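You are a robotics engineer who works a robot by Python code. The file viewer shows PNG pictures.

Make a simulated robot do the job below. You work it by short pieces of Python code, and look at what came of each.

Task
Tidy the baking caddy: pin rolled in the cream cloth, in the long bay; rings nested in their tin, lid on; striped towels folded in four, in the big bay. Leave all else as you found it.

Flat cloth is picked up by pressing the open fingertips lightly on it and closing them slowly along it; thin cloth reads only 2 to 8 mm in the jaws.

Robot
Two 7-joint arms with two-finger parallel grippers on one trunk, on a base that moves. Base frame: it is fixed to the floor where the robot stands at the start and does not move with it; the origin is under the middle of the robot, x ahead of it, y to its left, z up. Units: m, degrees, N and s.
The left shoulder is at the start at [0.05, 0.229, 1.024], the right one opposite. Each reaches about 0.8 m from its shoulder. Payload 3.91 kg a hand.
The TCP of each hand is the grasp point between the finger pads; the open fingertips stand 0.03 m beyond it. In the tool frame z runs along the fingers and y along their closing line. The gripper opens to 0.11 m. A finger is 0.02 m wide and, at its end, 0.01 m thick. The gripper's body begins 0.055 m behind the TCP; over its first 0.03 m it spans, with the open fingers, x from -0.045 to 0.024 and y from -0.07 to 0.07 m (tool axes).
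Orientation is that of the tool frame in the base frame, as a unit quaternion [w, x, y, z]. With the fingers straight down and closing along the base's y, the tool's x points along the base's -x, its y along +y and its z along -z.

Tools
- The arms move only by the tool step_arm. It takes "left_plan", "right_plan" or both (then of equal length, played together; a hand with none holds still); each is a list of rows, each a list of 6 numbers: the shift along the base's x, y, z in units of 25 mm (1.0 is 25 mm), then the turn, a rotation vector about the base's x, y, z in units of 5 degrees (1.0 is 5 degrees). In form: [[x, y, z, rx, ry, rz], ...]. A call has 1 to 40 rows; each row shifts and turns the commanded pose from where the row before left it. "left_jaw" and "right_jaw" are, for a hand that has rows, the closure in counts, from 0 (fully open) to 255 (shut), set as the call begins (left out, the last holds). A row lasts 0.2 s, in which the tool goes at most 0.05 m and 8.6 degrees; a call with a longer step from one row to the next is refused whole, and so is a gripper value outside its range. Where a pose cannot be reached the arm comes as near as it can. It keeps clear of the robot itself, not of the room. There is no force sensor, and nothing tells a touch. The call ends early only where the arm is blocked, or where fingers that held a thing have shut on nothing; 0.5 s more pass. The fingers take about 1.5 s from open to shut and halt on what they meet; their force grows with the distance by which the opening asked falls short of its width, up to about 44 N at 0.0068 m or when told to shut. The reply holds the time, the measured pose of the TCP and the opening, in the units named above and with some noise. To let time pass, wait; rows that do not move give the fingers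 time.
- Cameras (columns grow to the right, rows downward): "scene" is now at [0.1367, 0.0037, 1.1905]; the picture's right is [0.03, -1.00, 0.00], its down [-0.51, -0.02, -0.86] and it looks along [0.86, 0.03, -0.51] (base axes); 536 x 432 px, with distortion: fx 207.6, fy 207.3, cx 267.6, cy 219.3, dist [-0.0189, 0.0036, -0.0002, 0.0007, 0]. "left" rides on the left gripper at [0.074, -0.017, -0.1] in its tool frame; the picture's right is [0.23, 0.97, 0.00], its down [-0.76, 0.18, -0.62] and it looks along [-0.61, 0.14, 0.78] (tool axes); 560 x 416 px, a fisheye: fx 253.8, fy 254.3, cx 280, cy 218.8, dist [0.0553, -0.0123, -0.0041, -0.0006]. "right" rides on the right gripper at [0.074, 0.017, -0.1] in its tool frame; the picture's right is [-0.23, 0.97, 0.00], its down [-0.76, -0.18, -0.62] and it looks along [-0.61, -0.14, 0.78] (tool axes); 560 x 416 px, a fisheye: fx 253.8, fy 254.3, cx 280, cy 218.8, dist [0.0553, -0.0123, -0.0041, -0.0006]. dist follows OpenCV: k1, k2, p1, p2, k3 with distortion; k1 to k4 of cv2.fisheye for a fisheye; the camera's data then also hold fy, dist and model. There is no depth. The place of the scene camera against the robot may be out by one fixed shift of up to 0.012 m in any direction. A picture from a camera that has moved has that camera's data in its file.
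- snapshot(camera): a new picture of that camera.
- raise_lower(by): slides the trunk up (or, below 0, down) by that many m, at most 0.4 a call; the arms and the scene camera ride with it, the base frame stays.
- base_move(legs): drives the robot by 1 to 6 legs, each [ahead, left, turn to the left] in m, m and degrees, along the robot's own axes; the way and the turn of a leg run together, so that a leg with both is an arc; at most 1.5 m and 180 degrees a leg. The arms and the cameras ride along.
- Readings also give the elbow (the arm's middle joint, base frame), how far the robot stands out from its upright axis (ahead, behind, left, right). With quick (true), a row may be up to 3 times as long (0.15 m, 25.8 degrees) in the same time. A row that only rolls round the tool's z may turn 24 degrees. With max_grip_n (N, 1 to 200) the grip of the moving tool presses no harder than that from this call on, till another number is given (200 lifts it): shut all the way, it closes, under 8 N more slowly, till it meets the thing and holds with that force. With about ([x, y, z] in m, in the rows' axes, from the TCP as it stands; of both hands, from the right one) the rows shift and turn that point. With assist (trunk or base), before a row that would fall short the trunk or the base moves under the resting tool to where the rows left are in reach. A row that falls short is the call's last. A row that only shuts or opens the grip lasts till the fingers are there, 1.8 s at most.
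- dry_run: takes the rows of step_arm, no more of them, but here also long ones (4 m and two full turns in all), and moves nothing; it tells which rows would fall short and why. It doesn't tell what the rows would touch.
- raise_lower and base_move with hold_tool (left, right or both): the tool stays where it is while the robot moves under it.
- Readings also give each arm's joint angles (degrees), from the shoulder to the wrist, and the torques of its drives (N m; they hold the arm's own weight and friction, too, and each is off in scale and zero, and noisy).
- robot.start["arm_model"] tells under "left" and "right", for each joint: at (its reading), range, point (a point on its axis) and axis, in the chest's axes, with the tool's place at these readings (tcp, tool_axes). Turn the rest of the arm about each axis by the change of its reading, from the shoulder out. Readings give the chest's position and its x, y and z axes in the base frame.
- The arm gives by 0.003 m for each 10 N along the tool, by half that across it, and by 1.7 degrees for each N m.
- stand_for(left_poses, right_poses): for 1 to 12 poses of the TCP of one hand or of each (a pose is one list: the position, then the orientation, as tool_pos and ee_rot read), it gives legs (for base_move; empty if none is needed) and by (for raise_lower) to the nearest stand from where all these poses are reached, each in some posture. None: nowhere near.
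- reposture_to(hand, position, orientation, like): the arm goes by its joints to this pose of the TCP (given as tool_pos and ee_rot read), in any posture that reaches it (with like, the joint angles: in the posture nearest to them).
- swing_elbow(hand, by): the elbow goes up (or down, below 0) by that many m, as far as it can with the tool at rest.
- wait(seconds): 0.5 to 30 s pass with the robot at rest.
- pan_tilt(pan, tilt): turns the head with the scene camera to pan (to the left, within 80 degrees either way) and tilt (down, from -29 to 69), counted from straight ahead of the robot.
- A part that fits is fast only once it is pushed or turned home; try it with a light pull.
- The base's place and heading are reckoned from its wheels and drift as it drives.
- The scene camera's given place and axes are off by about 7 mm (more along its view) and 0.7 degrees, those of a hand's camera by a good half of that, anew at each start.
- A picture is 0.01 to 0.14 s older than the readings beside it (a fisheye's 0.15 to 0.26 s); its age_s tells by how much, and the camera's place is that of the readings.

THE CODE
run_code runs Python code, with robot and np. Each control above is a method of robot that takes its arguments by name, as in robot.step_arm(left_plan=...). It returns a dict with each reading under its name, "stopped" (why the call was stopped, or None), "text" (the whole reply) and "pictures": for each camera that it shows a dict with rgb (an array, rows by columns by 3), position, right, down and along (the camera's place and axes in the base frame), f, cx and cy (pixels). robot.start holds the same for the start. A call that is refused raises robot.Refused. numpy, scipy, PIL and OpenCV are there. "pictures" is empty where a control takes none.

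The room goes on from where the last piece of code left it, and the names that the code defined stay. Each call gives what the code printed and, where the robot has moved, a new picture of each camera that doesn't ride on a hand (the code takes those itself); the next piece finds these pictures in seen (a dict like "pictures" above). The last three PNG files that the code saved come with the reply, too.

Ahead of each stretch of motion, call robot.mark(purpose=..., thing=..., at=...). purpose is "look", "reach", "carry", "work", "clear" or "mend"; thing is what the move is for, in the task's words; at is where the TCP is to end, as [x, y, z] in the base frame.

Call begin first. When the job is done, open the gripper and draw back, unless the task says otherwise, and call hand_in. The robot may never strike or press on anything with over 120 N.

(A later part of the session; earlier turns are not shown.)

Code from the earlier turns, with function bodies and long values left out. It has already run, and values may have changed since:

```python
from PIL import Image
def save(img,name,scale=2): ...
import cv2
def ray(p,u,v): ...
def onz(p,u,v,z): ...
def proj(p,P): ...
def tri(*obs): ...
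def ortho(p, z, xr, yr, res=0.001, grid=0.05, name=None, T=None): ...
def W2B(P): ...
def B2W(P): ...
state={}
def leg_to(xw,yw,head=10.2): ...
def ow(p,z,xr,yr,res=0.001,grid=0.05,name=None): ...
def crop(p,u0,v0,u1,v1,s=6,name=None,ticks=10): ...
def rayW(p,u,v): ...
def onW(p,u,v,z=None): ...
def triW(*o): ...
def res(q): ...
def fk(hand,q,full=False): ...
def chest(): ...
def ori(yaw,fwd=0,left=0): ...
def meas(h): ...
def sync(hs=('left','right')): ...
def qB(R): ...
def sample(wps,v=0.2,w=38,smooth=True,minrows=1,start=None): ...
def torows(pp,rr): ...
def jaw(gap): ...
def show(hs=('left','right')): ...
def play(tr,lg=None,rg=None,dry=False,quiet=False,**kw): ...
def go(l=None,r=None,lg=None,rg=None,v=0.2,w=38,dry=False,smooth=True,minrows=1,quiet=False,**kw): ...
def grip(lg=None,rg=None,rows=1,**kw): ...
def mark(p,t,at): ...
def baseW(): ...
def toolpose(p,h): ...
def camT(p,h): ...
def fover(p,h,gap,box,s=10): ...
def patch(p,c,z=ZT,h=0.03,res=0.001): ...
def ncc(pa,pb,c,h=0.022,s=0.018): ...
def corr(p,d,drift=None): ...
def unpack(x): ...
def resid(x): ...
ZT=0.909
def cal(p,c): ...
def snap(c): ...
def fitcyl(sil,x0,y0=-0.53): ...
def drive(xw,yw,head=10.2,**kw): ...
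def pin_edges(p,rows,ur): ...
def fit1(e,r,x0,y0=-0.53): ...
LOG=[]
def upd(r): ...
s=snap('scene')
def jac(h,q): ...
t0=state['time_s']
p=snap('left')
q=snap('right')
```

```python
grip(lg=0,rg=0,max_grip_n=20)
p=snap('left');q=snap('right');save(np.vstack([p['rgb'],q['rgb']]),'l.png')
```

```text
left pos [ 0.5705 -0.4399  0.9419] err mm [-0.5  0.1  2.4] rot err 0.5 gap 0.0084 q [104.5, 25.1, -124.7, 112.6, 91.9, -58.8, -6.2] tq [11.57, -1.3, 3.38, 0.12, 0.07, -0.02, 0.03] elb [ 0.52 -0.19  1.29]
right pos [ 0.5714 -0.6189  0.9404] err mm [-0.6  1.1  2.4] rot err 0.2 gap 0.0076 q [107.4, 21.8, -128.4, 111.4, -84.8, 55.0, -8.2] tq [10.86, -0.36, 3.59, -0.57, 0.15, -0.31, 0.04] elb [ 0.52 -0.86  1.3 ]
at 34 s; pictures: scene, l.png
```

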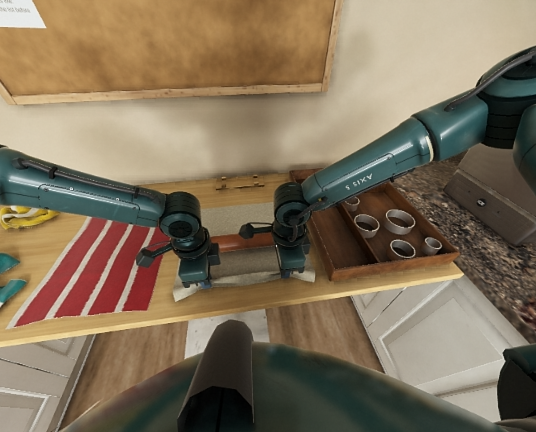

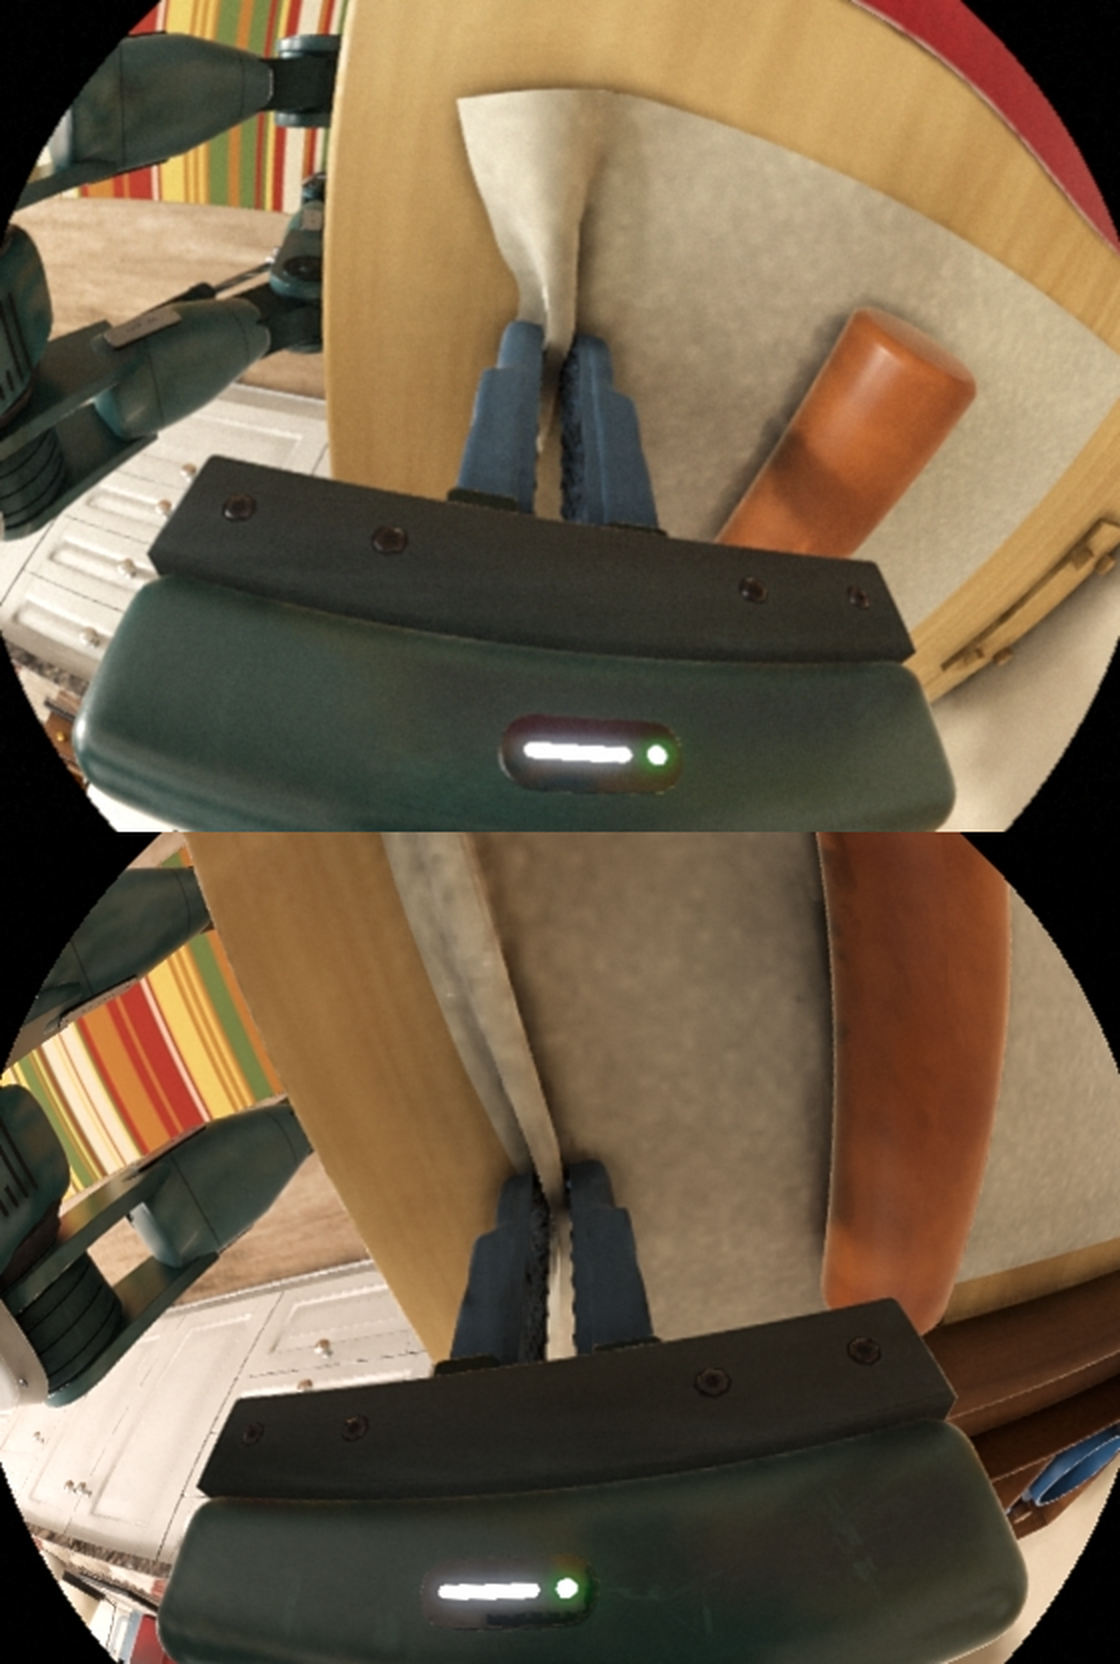

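```python
def tip2tcp(tip,R): return np.array(tip,float)-0.03*R.apply([0,0,1])
c=np.array([0.666,0.9335]);rr=0.024;Lf=0.090
pts=[]
for al,fw in((15,0),(35,0),(55,0),(75,0),(95,-4),(115,-10),(135,-17),(155,-22)):
    a=np.radians(al);T=c+rr*np.array([-np.sin(a),-np.cos(a)]);t=T+(Lf-rr*a)*np.array([-np.cos(a),np.sin(a)]);pts.append((t,fw))
pts.append((np.array([0.690,0.959]),-25))
print([(t.round(3),f) for t,f in pts])
wl=[(tip2tcp([t[0],-0.44,t[1]+0.001],ori(90,f)),ori(90,f)) for t,f in pts];wr=[(tip2tcp([t[0],-0.62,t[1]],ori(90,f)),ori(90,f)) for t,f in pts]
mark('work','cream cloth',wl[-1][0])
d=go(l=wl,r=wr,v=0.07,w=25,dry=True)
if 'every row' in d['text']:
    go(l=wl,r=wr,v=0.07,w=25)
    p=snap('left');q=snap('right');save(np.vstack([p['rgb'],q['rgb']]),'l.png')
```

```text
[(array([0.579, 0.932]), 0), (array([0.591, 0.957]), 0), (array([0.608, 0.975]), 0), (array([0.628, 0.984]), 0), (array([0.646, 0.986]), -4), (array([0.662, 0.982]), -10), (array([0.673, 0.974]), -17), (array([0.679, 0.966]), -22), (array([0.69 , 0.959]), -25)]
16 rows; every row is in reach
left pos [ 0.7012 -0.4396  0.9879] err mm [-1.4  0.4  0.7] rot err 0.4 gap 0.0026 q [93.4, 10.1, -112.9, 52.6, 122.8, -94.0, -51.4] tq [16.45, 0.86, 3.08, -0.85, -0.04, -0.56, 0.05] elb [ 0.55 -0.27  1.23]
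right pos [ 0.7014 -0.6185  0.9865] err mm [-1.3  1.5  0.3] rot err 0.4 gap 0.0076 q [94.5, 7.3, -117.0, 50.2, -53.6, 93.3, -53.7] tq [17.16, 0.86, 2.81, -1.72, 0.0, 0.47, 0.03] elb [ 0.54 -0.78  1.24]
at 38 s; pictures: scene, l.png
```

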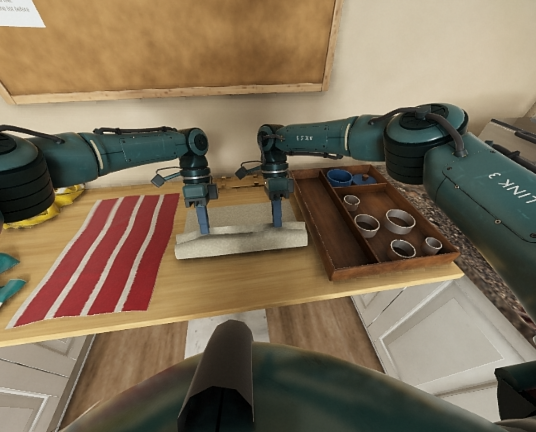

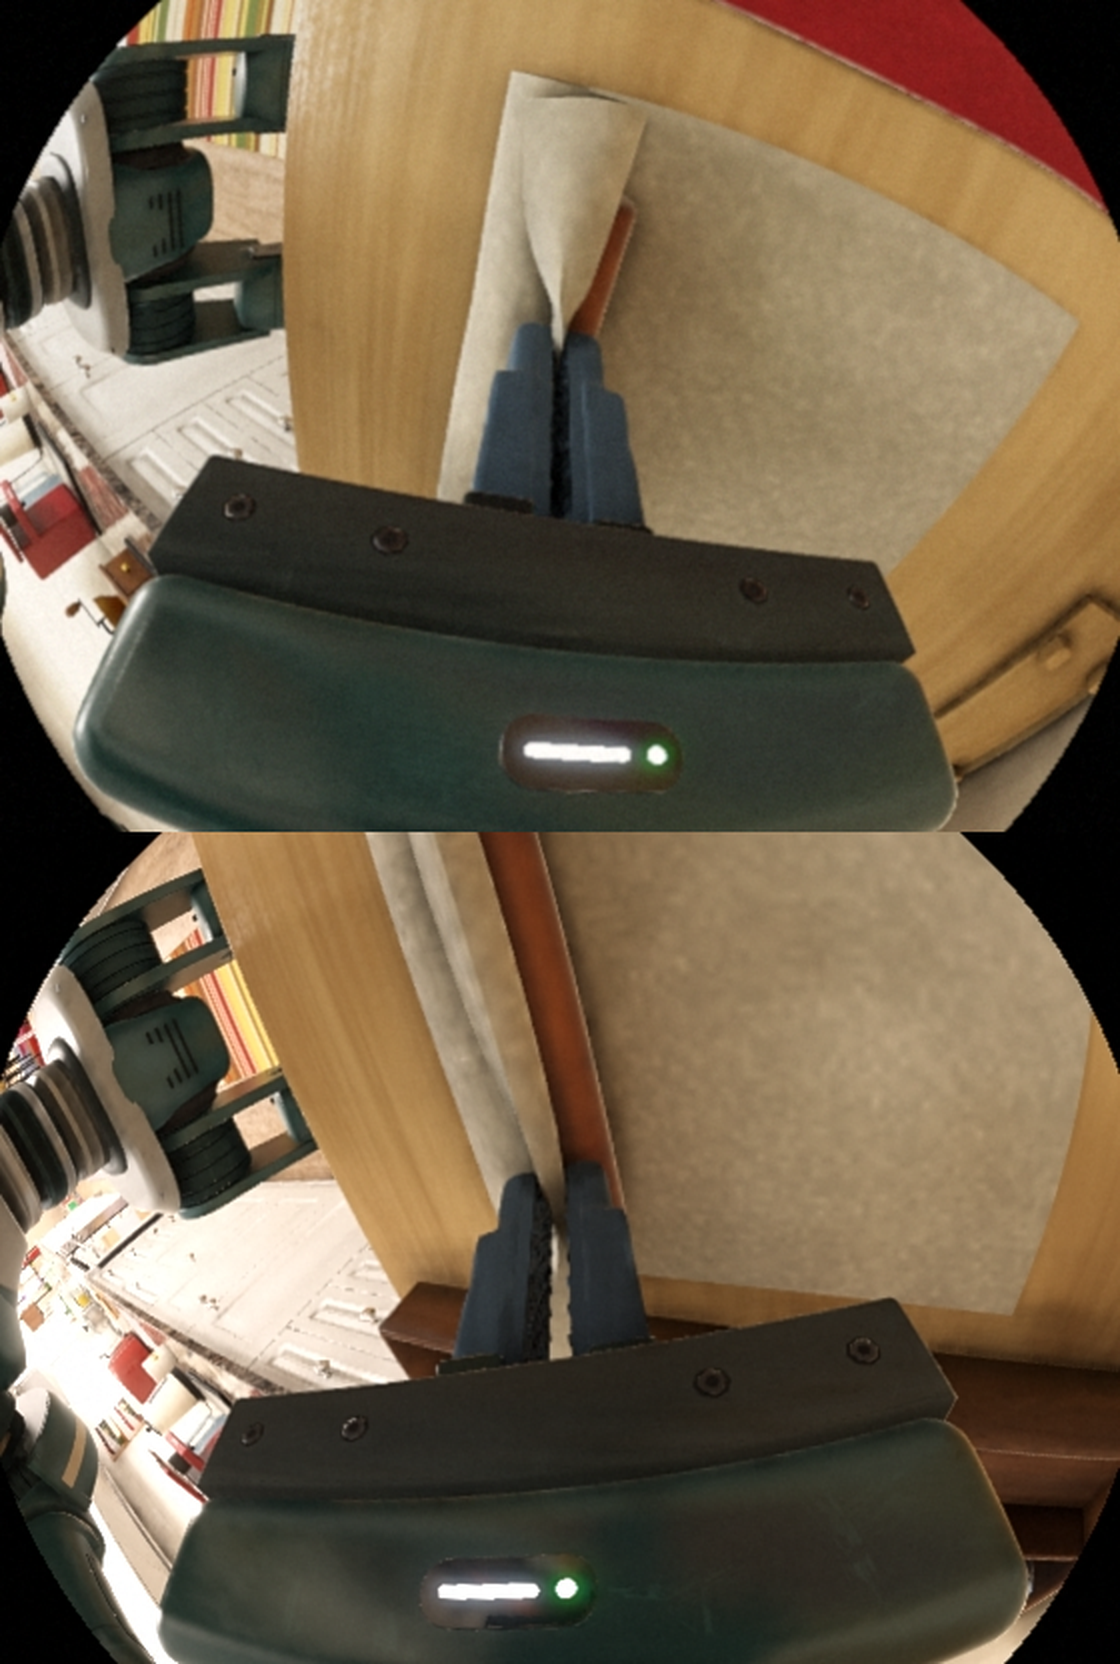

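```python
def pinx(p,u,v,side=1,z=0.9335,r=0.0225):
    o,d=rayW(p,u,v);d2=np.array([d[0],d[2]]);d2/=np.linalg.norm(d2)
    X=o+d*(z-o[2])/d[2]; return round(X[0]-side*r/abs(d2[1]),4),round(X[1],3)
print(pinx(p,317,106),pinx(p,302,163),pinx(q,271,2),pinx(q,298,120),pinx(q,312,185))
print('rear',pinx(p,252,60,-1),pinx(p,222,230,-1),pinx(q,183,2,-1),pinx(q,240,170,-1))
s=snap('scene')
Image.fromarray(np.hstack([crop(p,230,20,340,200,6),crop(q,180,0,320,180,6)])).save('a.png');crop(s,160,190,330,275,8,'b.png');
```

```text
(np.float64(0.6688), np.float64(-0.397)) (np.float64(0.671), np.float64(-0.436)) (np.float64(0.6724), np.float64(-0.521)) (np.float64(0.6718), np.float64(-0.591)) (np.float64(0.6725), np.float64(-0.638))
rear (np.float64(0.6679), np.float64(-0.381)) (np.float64(0.667), np.float64(-0.531)) (np.float64(0.6696), np.float64(-0.499)) (np.float64(0.6698), np.float64(-0.626))
at 38 s; pictures: a.png, b.png
```

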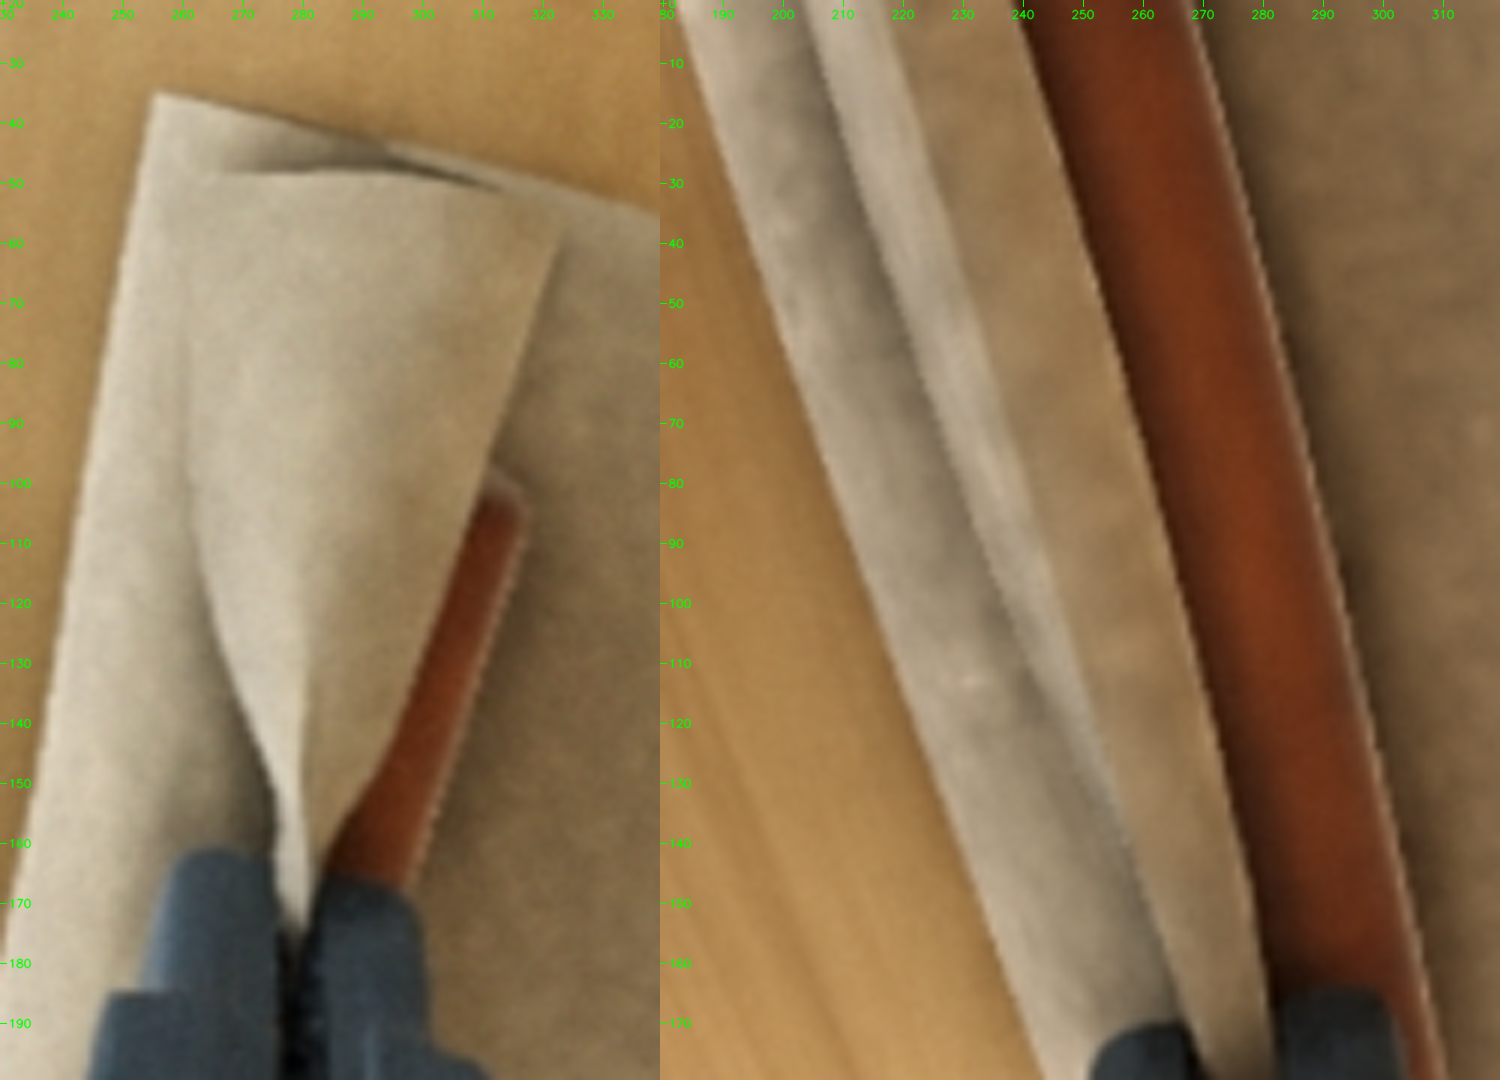

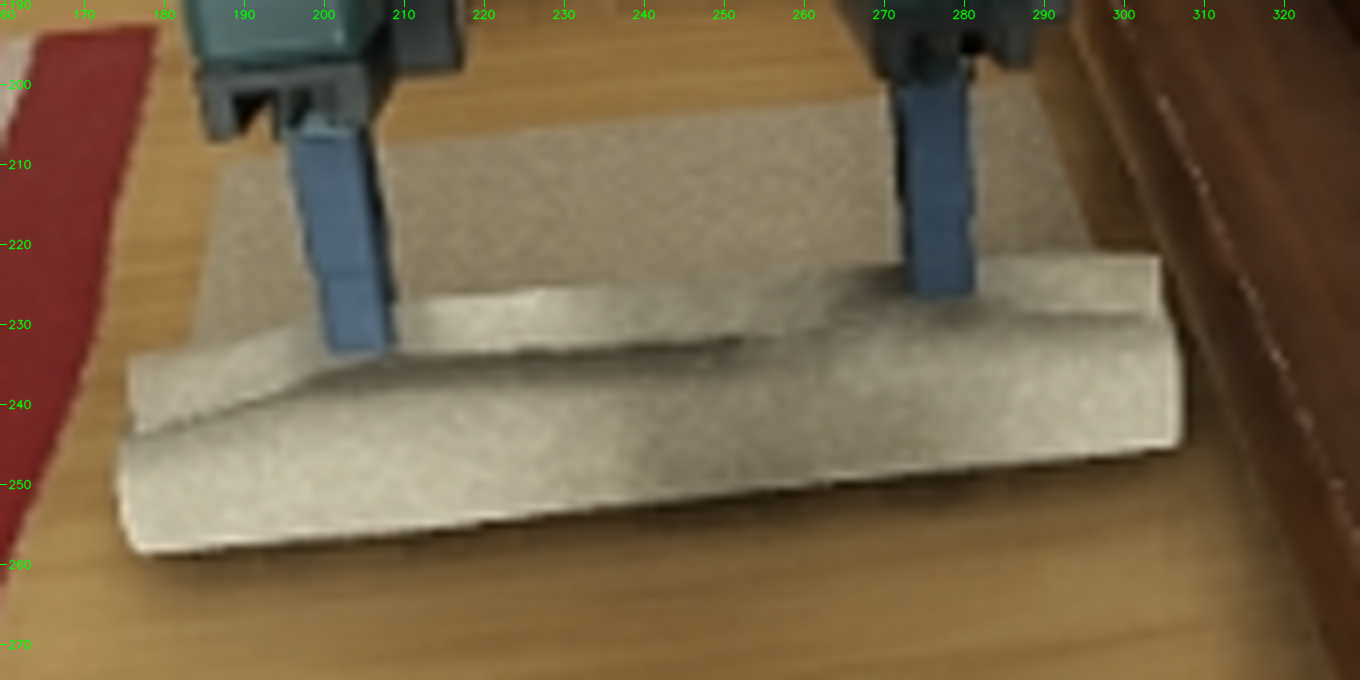

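```python
def both(seq,yl=-0.44,yr=-0.62,yaw=90):
    return dict(l=[(tip2tcp([x,yl,z+0.001],ori(yaw,f)),ori(yaw,f)) for x,z,f in seq],r=[(tip2tcp([x,yr,z],ori(yaw,f)),ori(yaw,f)) for x,z,f in seq])
go(**both([(0.706,0.957,-24),(0.719,0.947,-22)]),v=0.03)
p=snap('left');q=snap('right');save(np.vstack([p['rgb'],q['rgb']]),'l.png')
```

```text
left pos [ 0.7294 -0.4398  0.9765] err mm [-0.8  0.2  0.7] rot err 0.2 gap 0.0024 q [91.2, 5.4, -114.3, 41.9, 121.4, -93.5, -56.8] tq [17.2, 0.83, 2.38, -1.67, -0.33, -0.71, -0.02] elb [ 0.55 -0.29  1.22]
right pos [ 0.7294 -0.619   0.9756] err mm [-0.8  1.   0.8] rot err 0.2 gap 0.0076 q [91.7, 3.0, -117.4, 39.4, -55.6, 93.1, -59.0] tq [17.33, 1.36, 1.99, -2.13, -0.27, 0.41, 0.09] elb [ 0.55 -0.76  1.22]
at 40 s; pictures: scene, l.png
```

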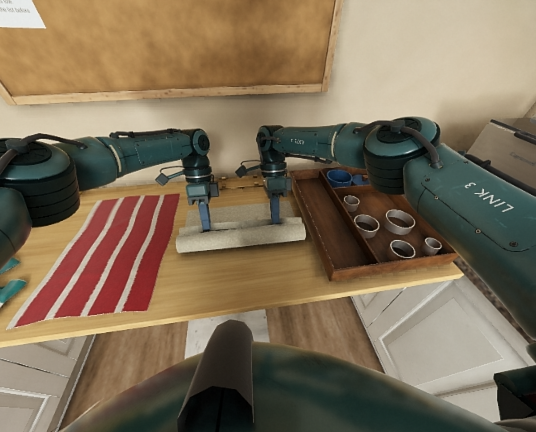

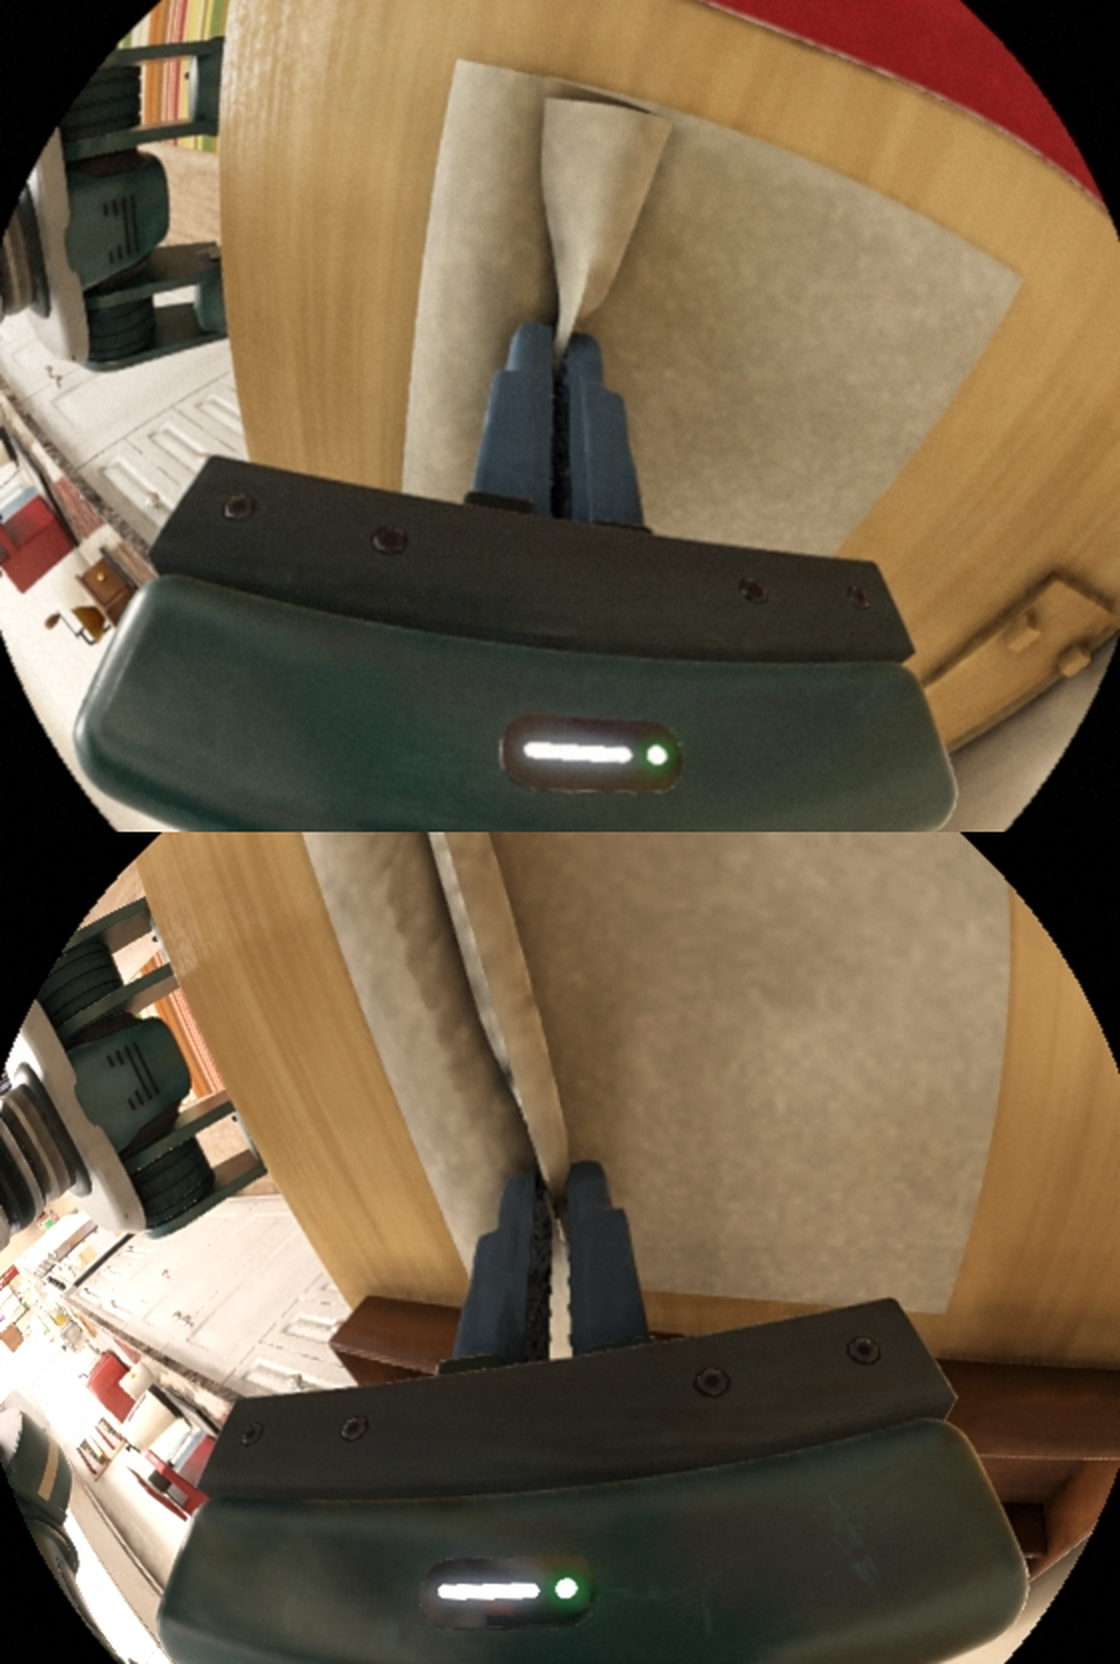

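```python
mark('clear','cream cloth',[0.70,-0.44,1.01])
go(**both([(0.725,0.951,-22)]),lg=0.026,rg=0.026,v=0.03,smooth=False,minrows=2)
go(**both([(0.722,0.975,-15),(0.69,0.985,5)]),v=0.1)
p=snap('left');q=snap('right');save(np.vstack([p['rgb'],q['rgb']]),'l.png')
```

```text
left pos [ 0.7354 -0.4394  0.9802] err mm [-0.8  0.6  0.4] rot err 0.2 gap 0.0256 q [90.9, 4.1, -114.1, 38.5, 121.3, -94.8, -58.4] tq [17.07, -0.55, 3.54, -1.45, 0.2, -0.43, -0.01] elb [ 0.55 -0.3   1.22]
right pos [ 0.7355 -0.6198  0.9791] err mm [-0.8  0.2  0.3] rot err 0.1 gap 0.0256 q [91.2, 1.7, -117.3, 35.8, -55.6, 94.6, -60.7] tq [16.74, -0.44, 2.86, -1.51, 0.25, 0.32, -0.03] elb [ 0.55 -0.75  1.22]
left pos [ 0.6867 -0.4391  1.0165] err mm [-0.7  0.9  0.6] rot err 0.3 gap 0.0256 q [109.7, 22.2, -120.5, 91.6, 104.5, -65.4, -27.1] tq [14.64, -0.81, 5.42, -1.82, 0.08, -0.12, -0.01] elb [ 0.52 -0.2   1.31]
right pos [ 0.6859 -0.6192  1.0156] err mm [-1.5  0.8  0.7] rot err 0.3 gap 0.0256 q [111.8, 19.6, -123.8, 91.1, -72.9, 62.5, -27.9] tq [14.21, -0.57, 4.85, -2.51, 0.04, -0.09, -0.01] elb [ 0.51 -0.85  1.32]
at 42 s; pictures: scene, l.png
```

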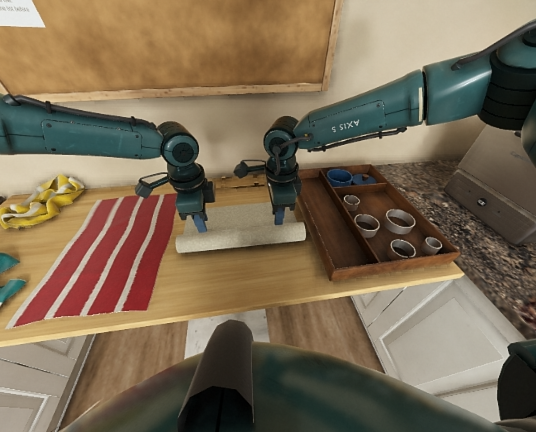

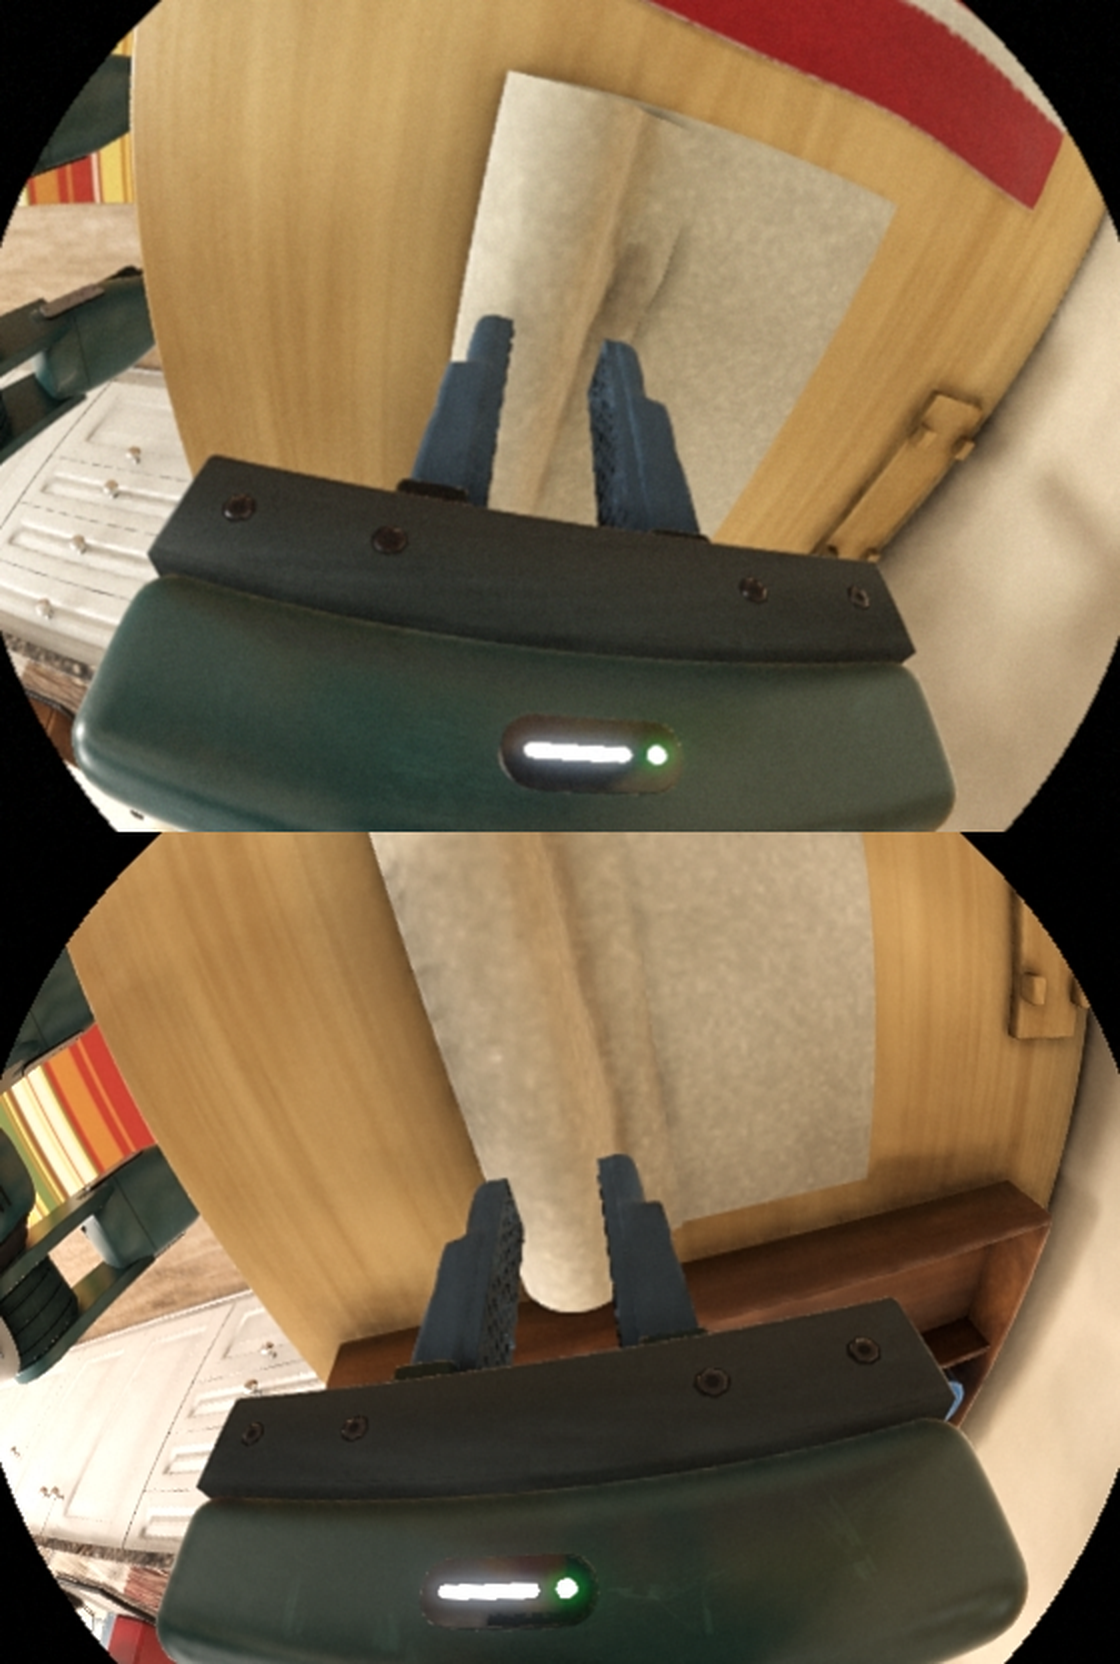

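```python
s=snap('scene')
print('rear',[pinx(p,u/2,v/2,-1,0.935,0.0245) for u,v in((500,110),(478,220),(455,340))],[pinx(q,u/2,(v-832)/2,-1,0.935,0.0245) for u,v in((370,836),(430,1030),(482,1175))])
print('front',[pinx(p,u/2,v/2,1,0.935,0.0245) for u,v in((610,270),(560,420))],[pinx(q,u/2,(v-832)/2,1,0.935,0.0245) for u,v in((545,836),(605,1060))])
print('tip',[onW(p,u/2,v/2,0.912).round(3) for u,v in((688,126),(682,235),(645,315))],[onW(q,u/2,(v-832)/2,0.912).round(3) for u,v in((620,840),(660,1030),(683,1225))])
def enh(im):
    g=im.astype(float);b=cv2.GaussianBlur(g,(0,0),25);return np.clip(b+(g-b)*2.5,0,255).astype(np.uint8)
Image.fromarray(enh(np.vstack([ow(x,0.912,(0.6,0.88),(-0.75,-0.3),0.0005,0.05) for x in(p,q)]))).save('o.png')
```

```text
rear [(np.float64(0.6858), np.float64(-0.378)), (np.float64(0.6856), np.float64(-0.418)), (np.float64(0.6842), np.float64(-0.468))] [(np.float64(0.685), np.float64(-0.498)), (np.float64(0.6841), np.float64(-0.569)), (np.float64(0.6847), np.float64(-0.629))]
front [(np.float64(0.6875), np.float64(-0.427)), (np.float64(0.6861), np.float64(-0.501))] [(np.float64(0.6889), np.float64(-0.516)), (np.float64(0.6916), np.float64(-0.597))]
tip [array([ 0.732, -0.368,  0.912]), array([ 0.745, -0.412,  0.912]), array([ 0.742, -0.452,  0.912])] [array([ 0.742, -0.519,  0.912]), array([ 0.744, -0.596,  0.912]), array([ 0.743, -0.693,  0.912])]
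at 42 s; pictures: o.png
```

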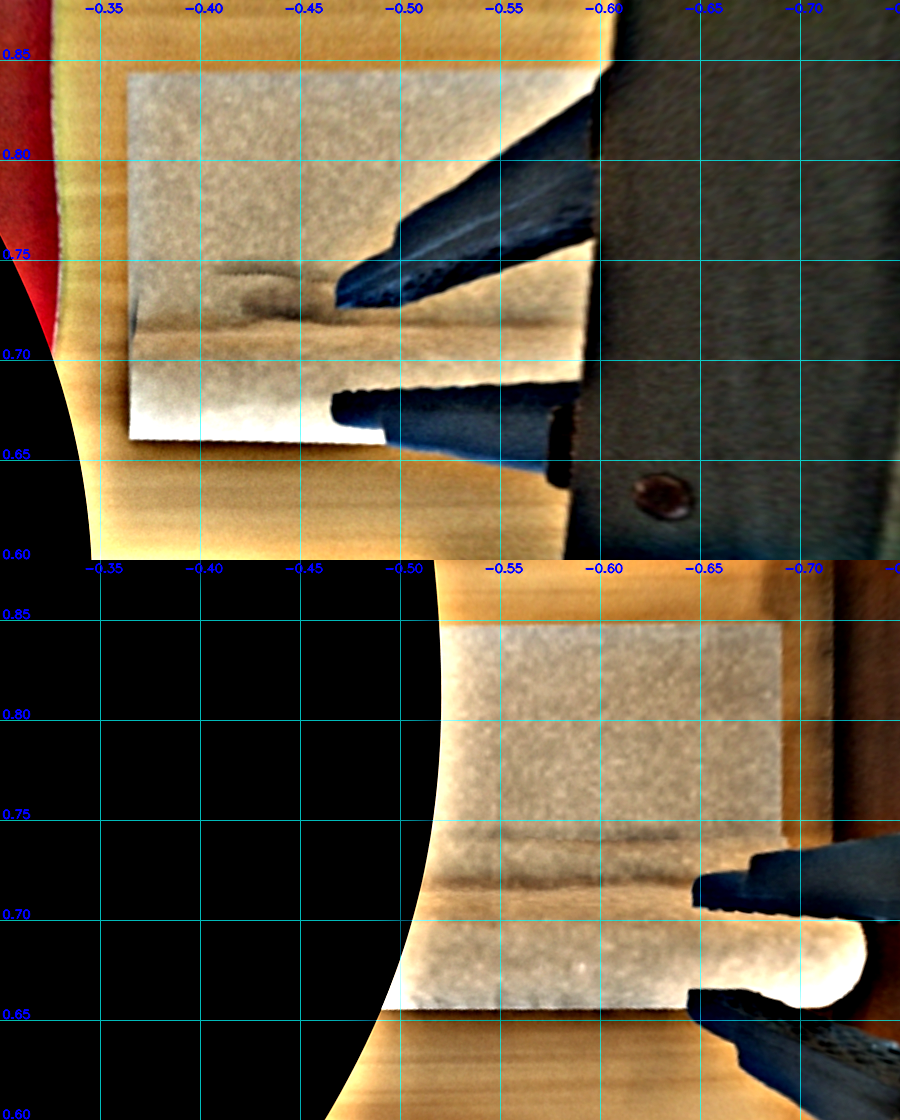

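```python
def atroll(seq,d=0.023):  # (x,z,lean[,d]) of the roll's axis
    out=[]
    for e in seq:
        x,z,L=e[:3];dd=e[3] if len(e)>3 else d;a=np.radians(L);t=0.03-dd
        out.append((x+t*np.sin(a),z-t*np.cos(a),L))
    return both(out)
mark('reach','pin in the cream cloth',[0.69,-0.44,0.957])
go(**atroll([(0.6855,0.9345,-10,0.075)]),lg=0.072,rg=0.072,v=0.1,minrows=3,quiet=True)
go(**atroll([(0.6855,0.9345,-10)]),v=0.08)
grip(lg=0,rg=0,max_grip_n=25)
p=snap('left');q=snap('right');save(np.vstack([p['rgb'],q['rgb']]),'l.png')
```

```text
left pos [ 0.6884 -0.4392  0.9582] err mm [-1.1  0.8  0. ] rot err 0.3 gap 0.072 q [98.4, 17.1, -119.1, 74.9, 114.3, -72.9, -40.1] tq [16.04, -0.74, 5.46, -1.37, 0.03, -0.15, -0.05] elb [ 0.54 -0.23  1.26]
right pos [ 0.6883 -0.6188  0.9577] err mm [-1.2  1.2  0.5] rot err 0.2 gap 0.0718 q [99.6, 14.8, -121.6, 73.7, -63.2, 71.7, -41.3] tq [15.0, 0.21, 4.1, -1.58, 0.18, 0.07, 0.01] elb [ 0.54 -0.82  1.26]
left pos [ 0.6879 -0.4393  0.9588] err mm [-1.6  0.7  0.6] rot err 0.4 gap 0.0464 q [98.5, 17.2, -119.1, 75.1, 114.2, -72.9, -40.0] tq [16.31, 0.61, 5.06, -1.19, 0.2, -0.04, 0.28] elb [ 0.54 -0.23  1.26]
right pos [ 0.6889 -0.6193  0.9574] err mm [-0.6  0.7  0.2] rot err 0.2 gap 0.0464 q [99.5, 14.8, -121.6, 73.6, -63.2, 71.8, -41.5] tq [15.3, -0.97, 4.7, -1.98, 0.29, 0.21, 0.0] elb [ 0.54 -0.82  1.26]
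at 47 s; pictures: scene, l.png
```

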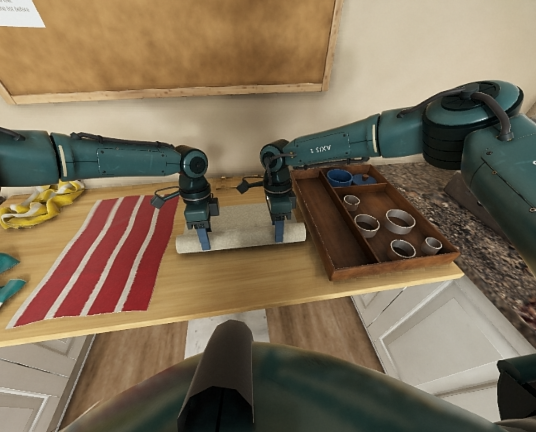

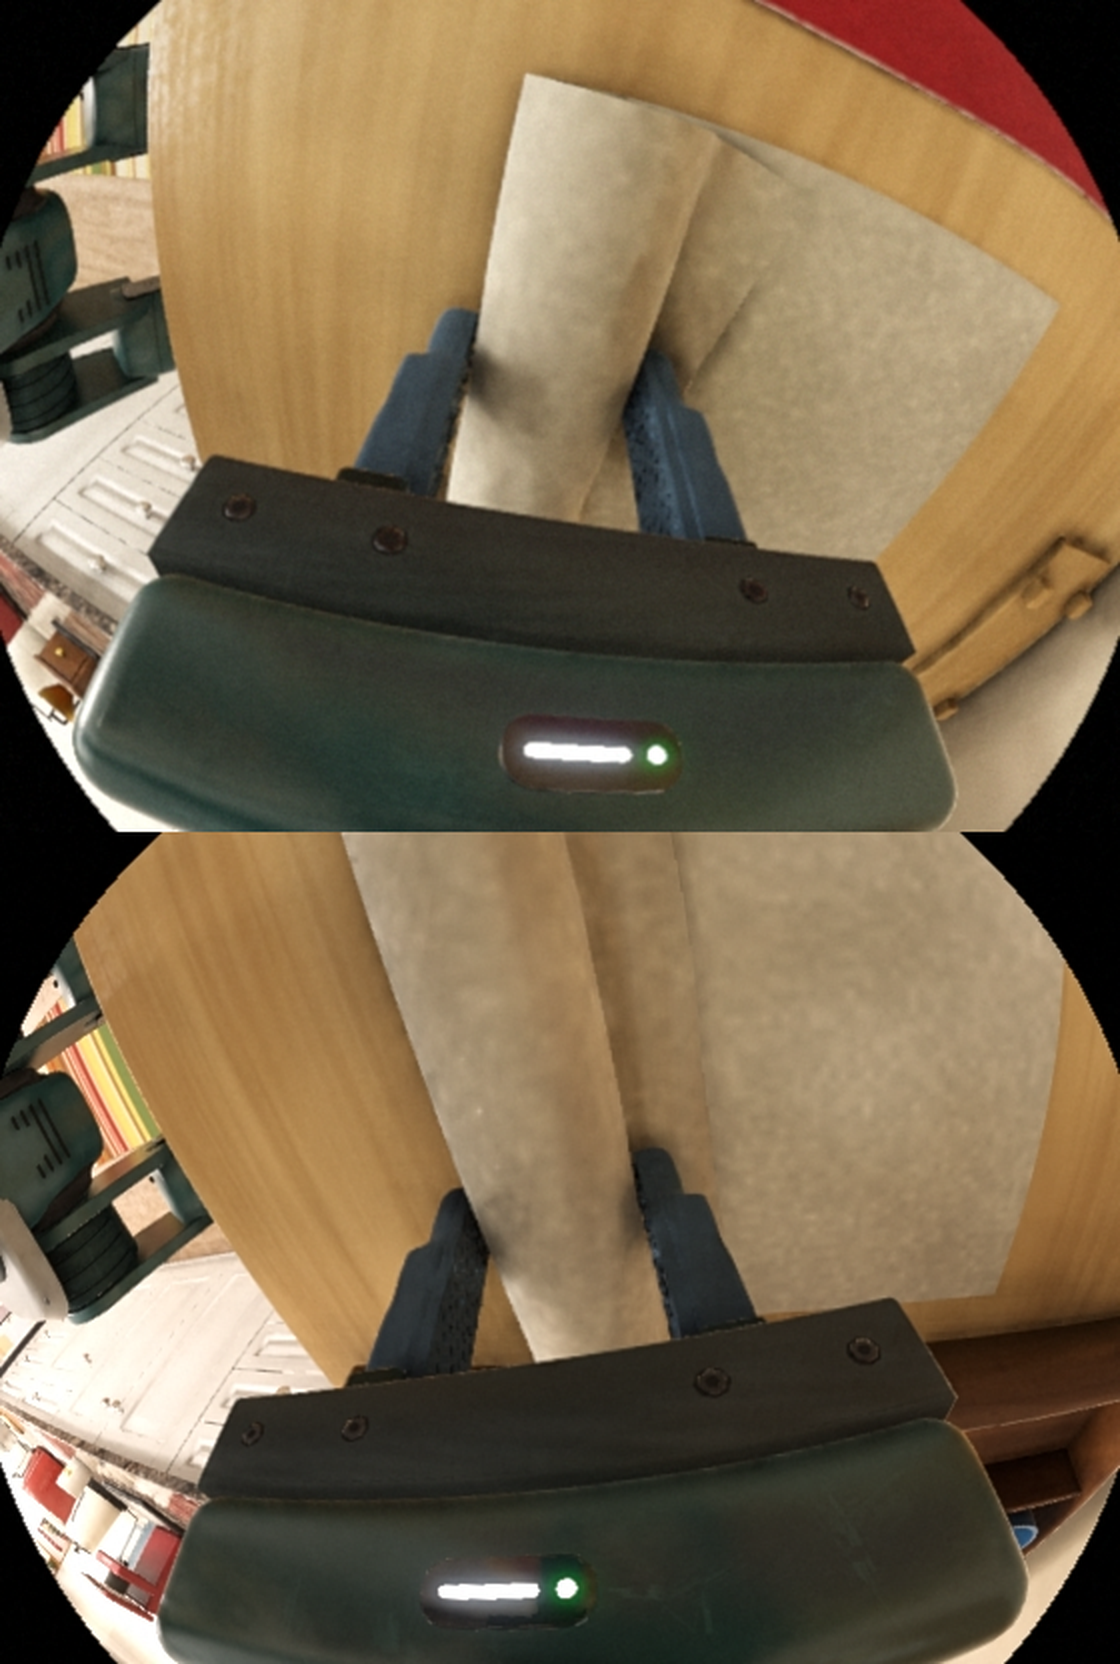

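```python
mark('work','pin in the cream cloth',[0.703,-0.44,0.955])
re=0.0235;X=lambda L:0.6855-re*np.radians(L+10)
seq=[(X(L),0.9345+h,L) for L,h in((0,0.003),(12,0.005),(25,0.007),(38,0.009))]
go(**atroll(seq),v=0.05,w=25)
p=snap('left');q=snap('right');save(np.vstack([p['rgb'],q['rgb']]),'l.png')
```

```text
left pos [ 0.6504 -0.4394  0.9628] err mm [-1.3  0.6  0.2] rot err 0.3 gap 0.0464 q [103.5, 24.3, -127.2, 118.8, 43.4, -65.6, 23.3] tq [13.37, -1.4, 6.05, 0.05, -0.63, 0.1, -0.03] elb [ 0.52 -0.19  1.28]
right pos [ 0.6504 -0.62    0.9617] err mm [-1.3  0.   0.1] rot err 0.2 gap 0.0462 q [103.6, 23.3, -127.5, 118.2, -136.6, 64.6, 23.5] tq [13.38, -1.35, 6.14, -0.61, -0.71, -0.31, 0.06] elb [ 0.52 -0.87  1.28]
at 50 s; pictures: scene, l.png
```

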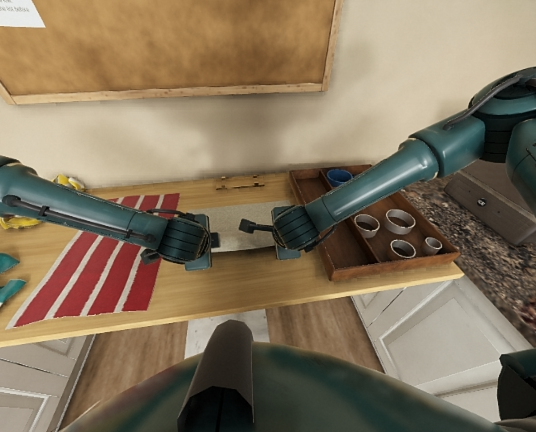

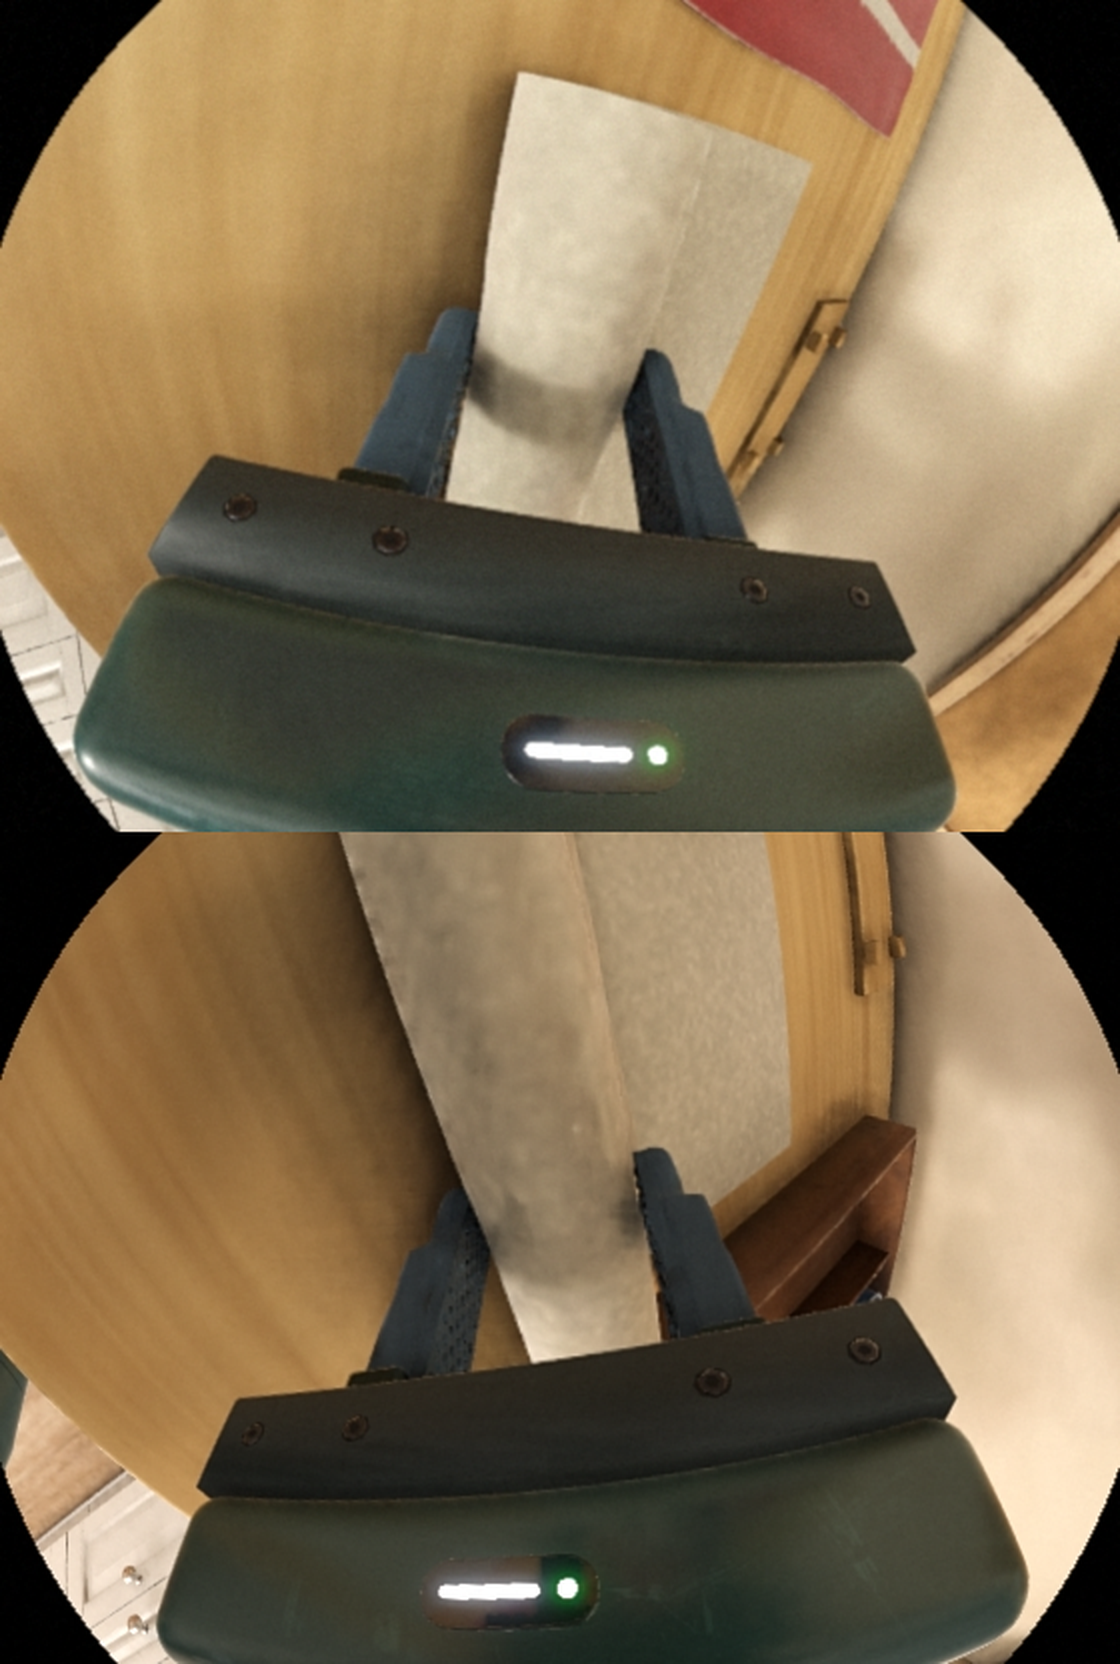

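```python
seq=[(X(L)+dx,0.9345+h,L) for L,h,dx in((25,0.012,0),(12,0.016,0),(0,0.019,0),(-12,0.019,0),(-22,0.013,0.001),(-29,0.006,0.002),(-29,0.0005,0.004))]
d=go(**atroll(seq),v=0.04,w=25,dry=True)
if 'every row' in d['text']:
    go(**atroll(seq),v=0.04,w=25)
    p=snap('left');q=snap('right');save(np.vstack([p['rgb'],q['rgb']]),'l.png')
print(seq[-1])
```

```text
17 rows; every row is in reach
left pos [ 0.7072 -0.4395  0.957 ] err mm [-1.3  0.5  0.9] rot err 0.5 gap 0.0464 q [87.1, 5.1, -111.3, 39.9, 121.1, -98.5, -57.7] tq [18.07, 1.69, 2.84, -1.46, -0.26, -0.8, 0.14] elb [ 0.55 -0.29  1.2 ]
right pos [ 0.7068 -0.6183  0.9554] err mm [-1.7  1.7  0.3] rot err 0.4 gap 0.0462 q [87.0, 3.0, -112.6, 37.6, -57.9, 98.6, -58.8] tq [16.91, 0.97, 1.71, -2.2, -0.09, 0.8, 0.04] elb [ 0.54 -0.76  1.2 ]
(np.float64(0.6972928951101547), 0.9349999999999999, -29)
at 54 s; pictures: scene, l.png
```

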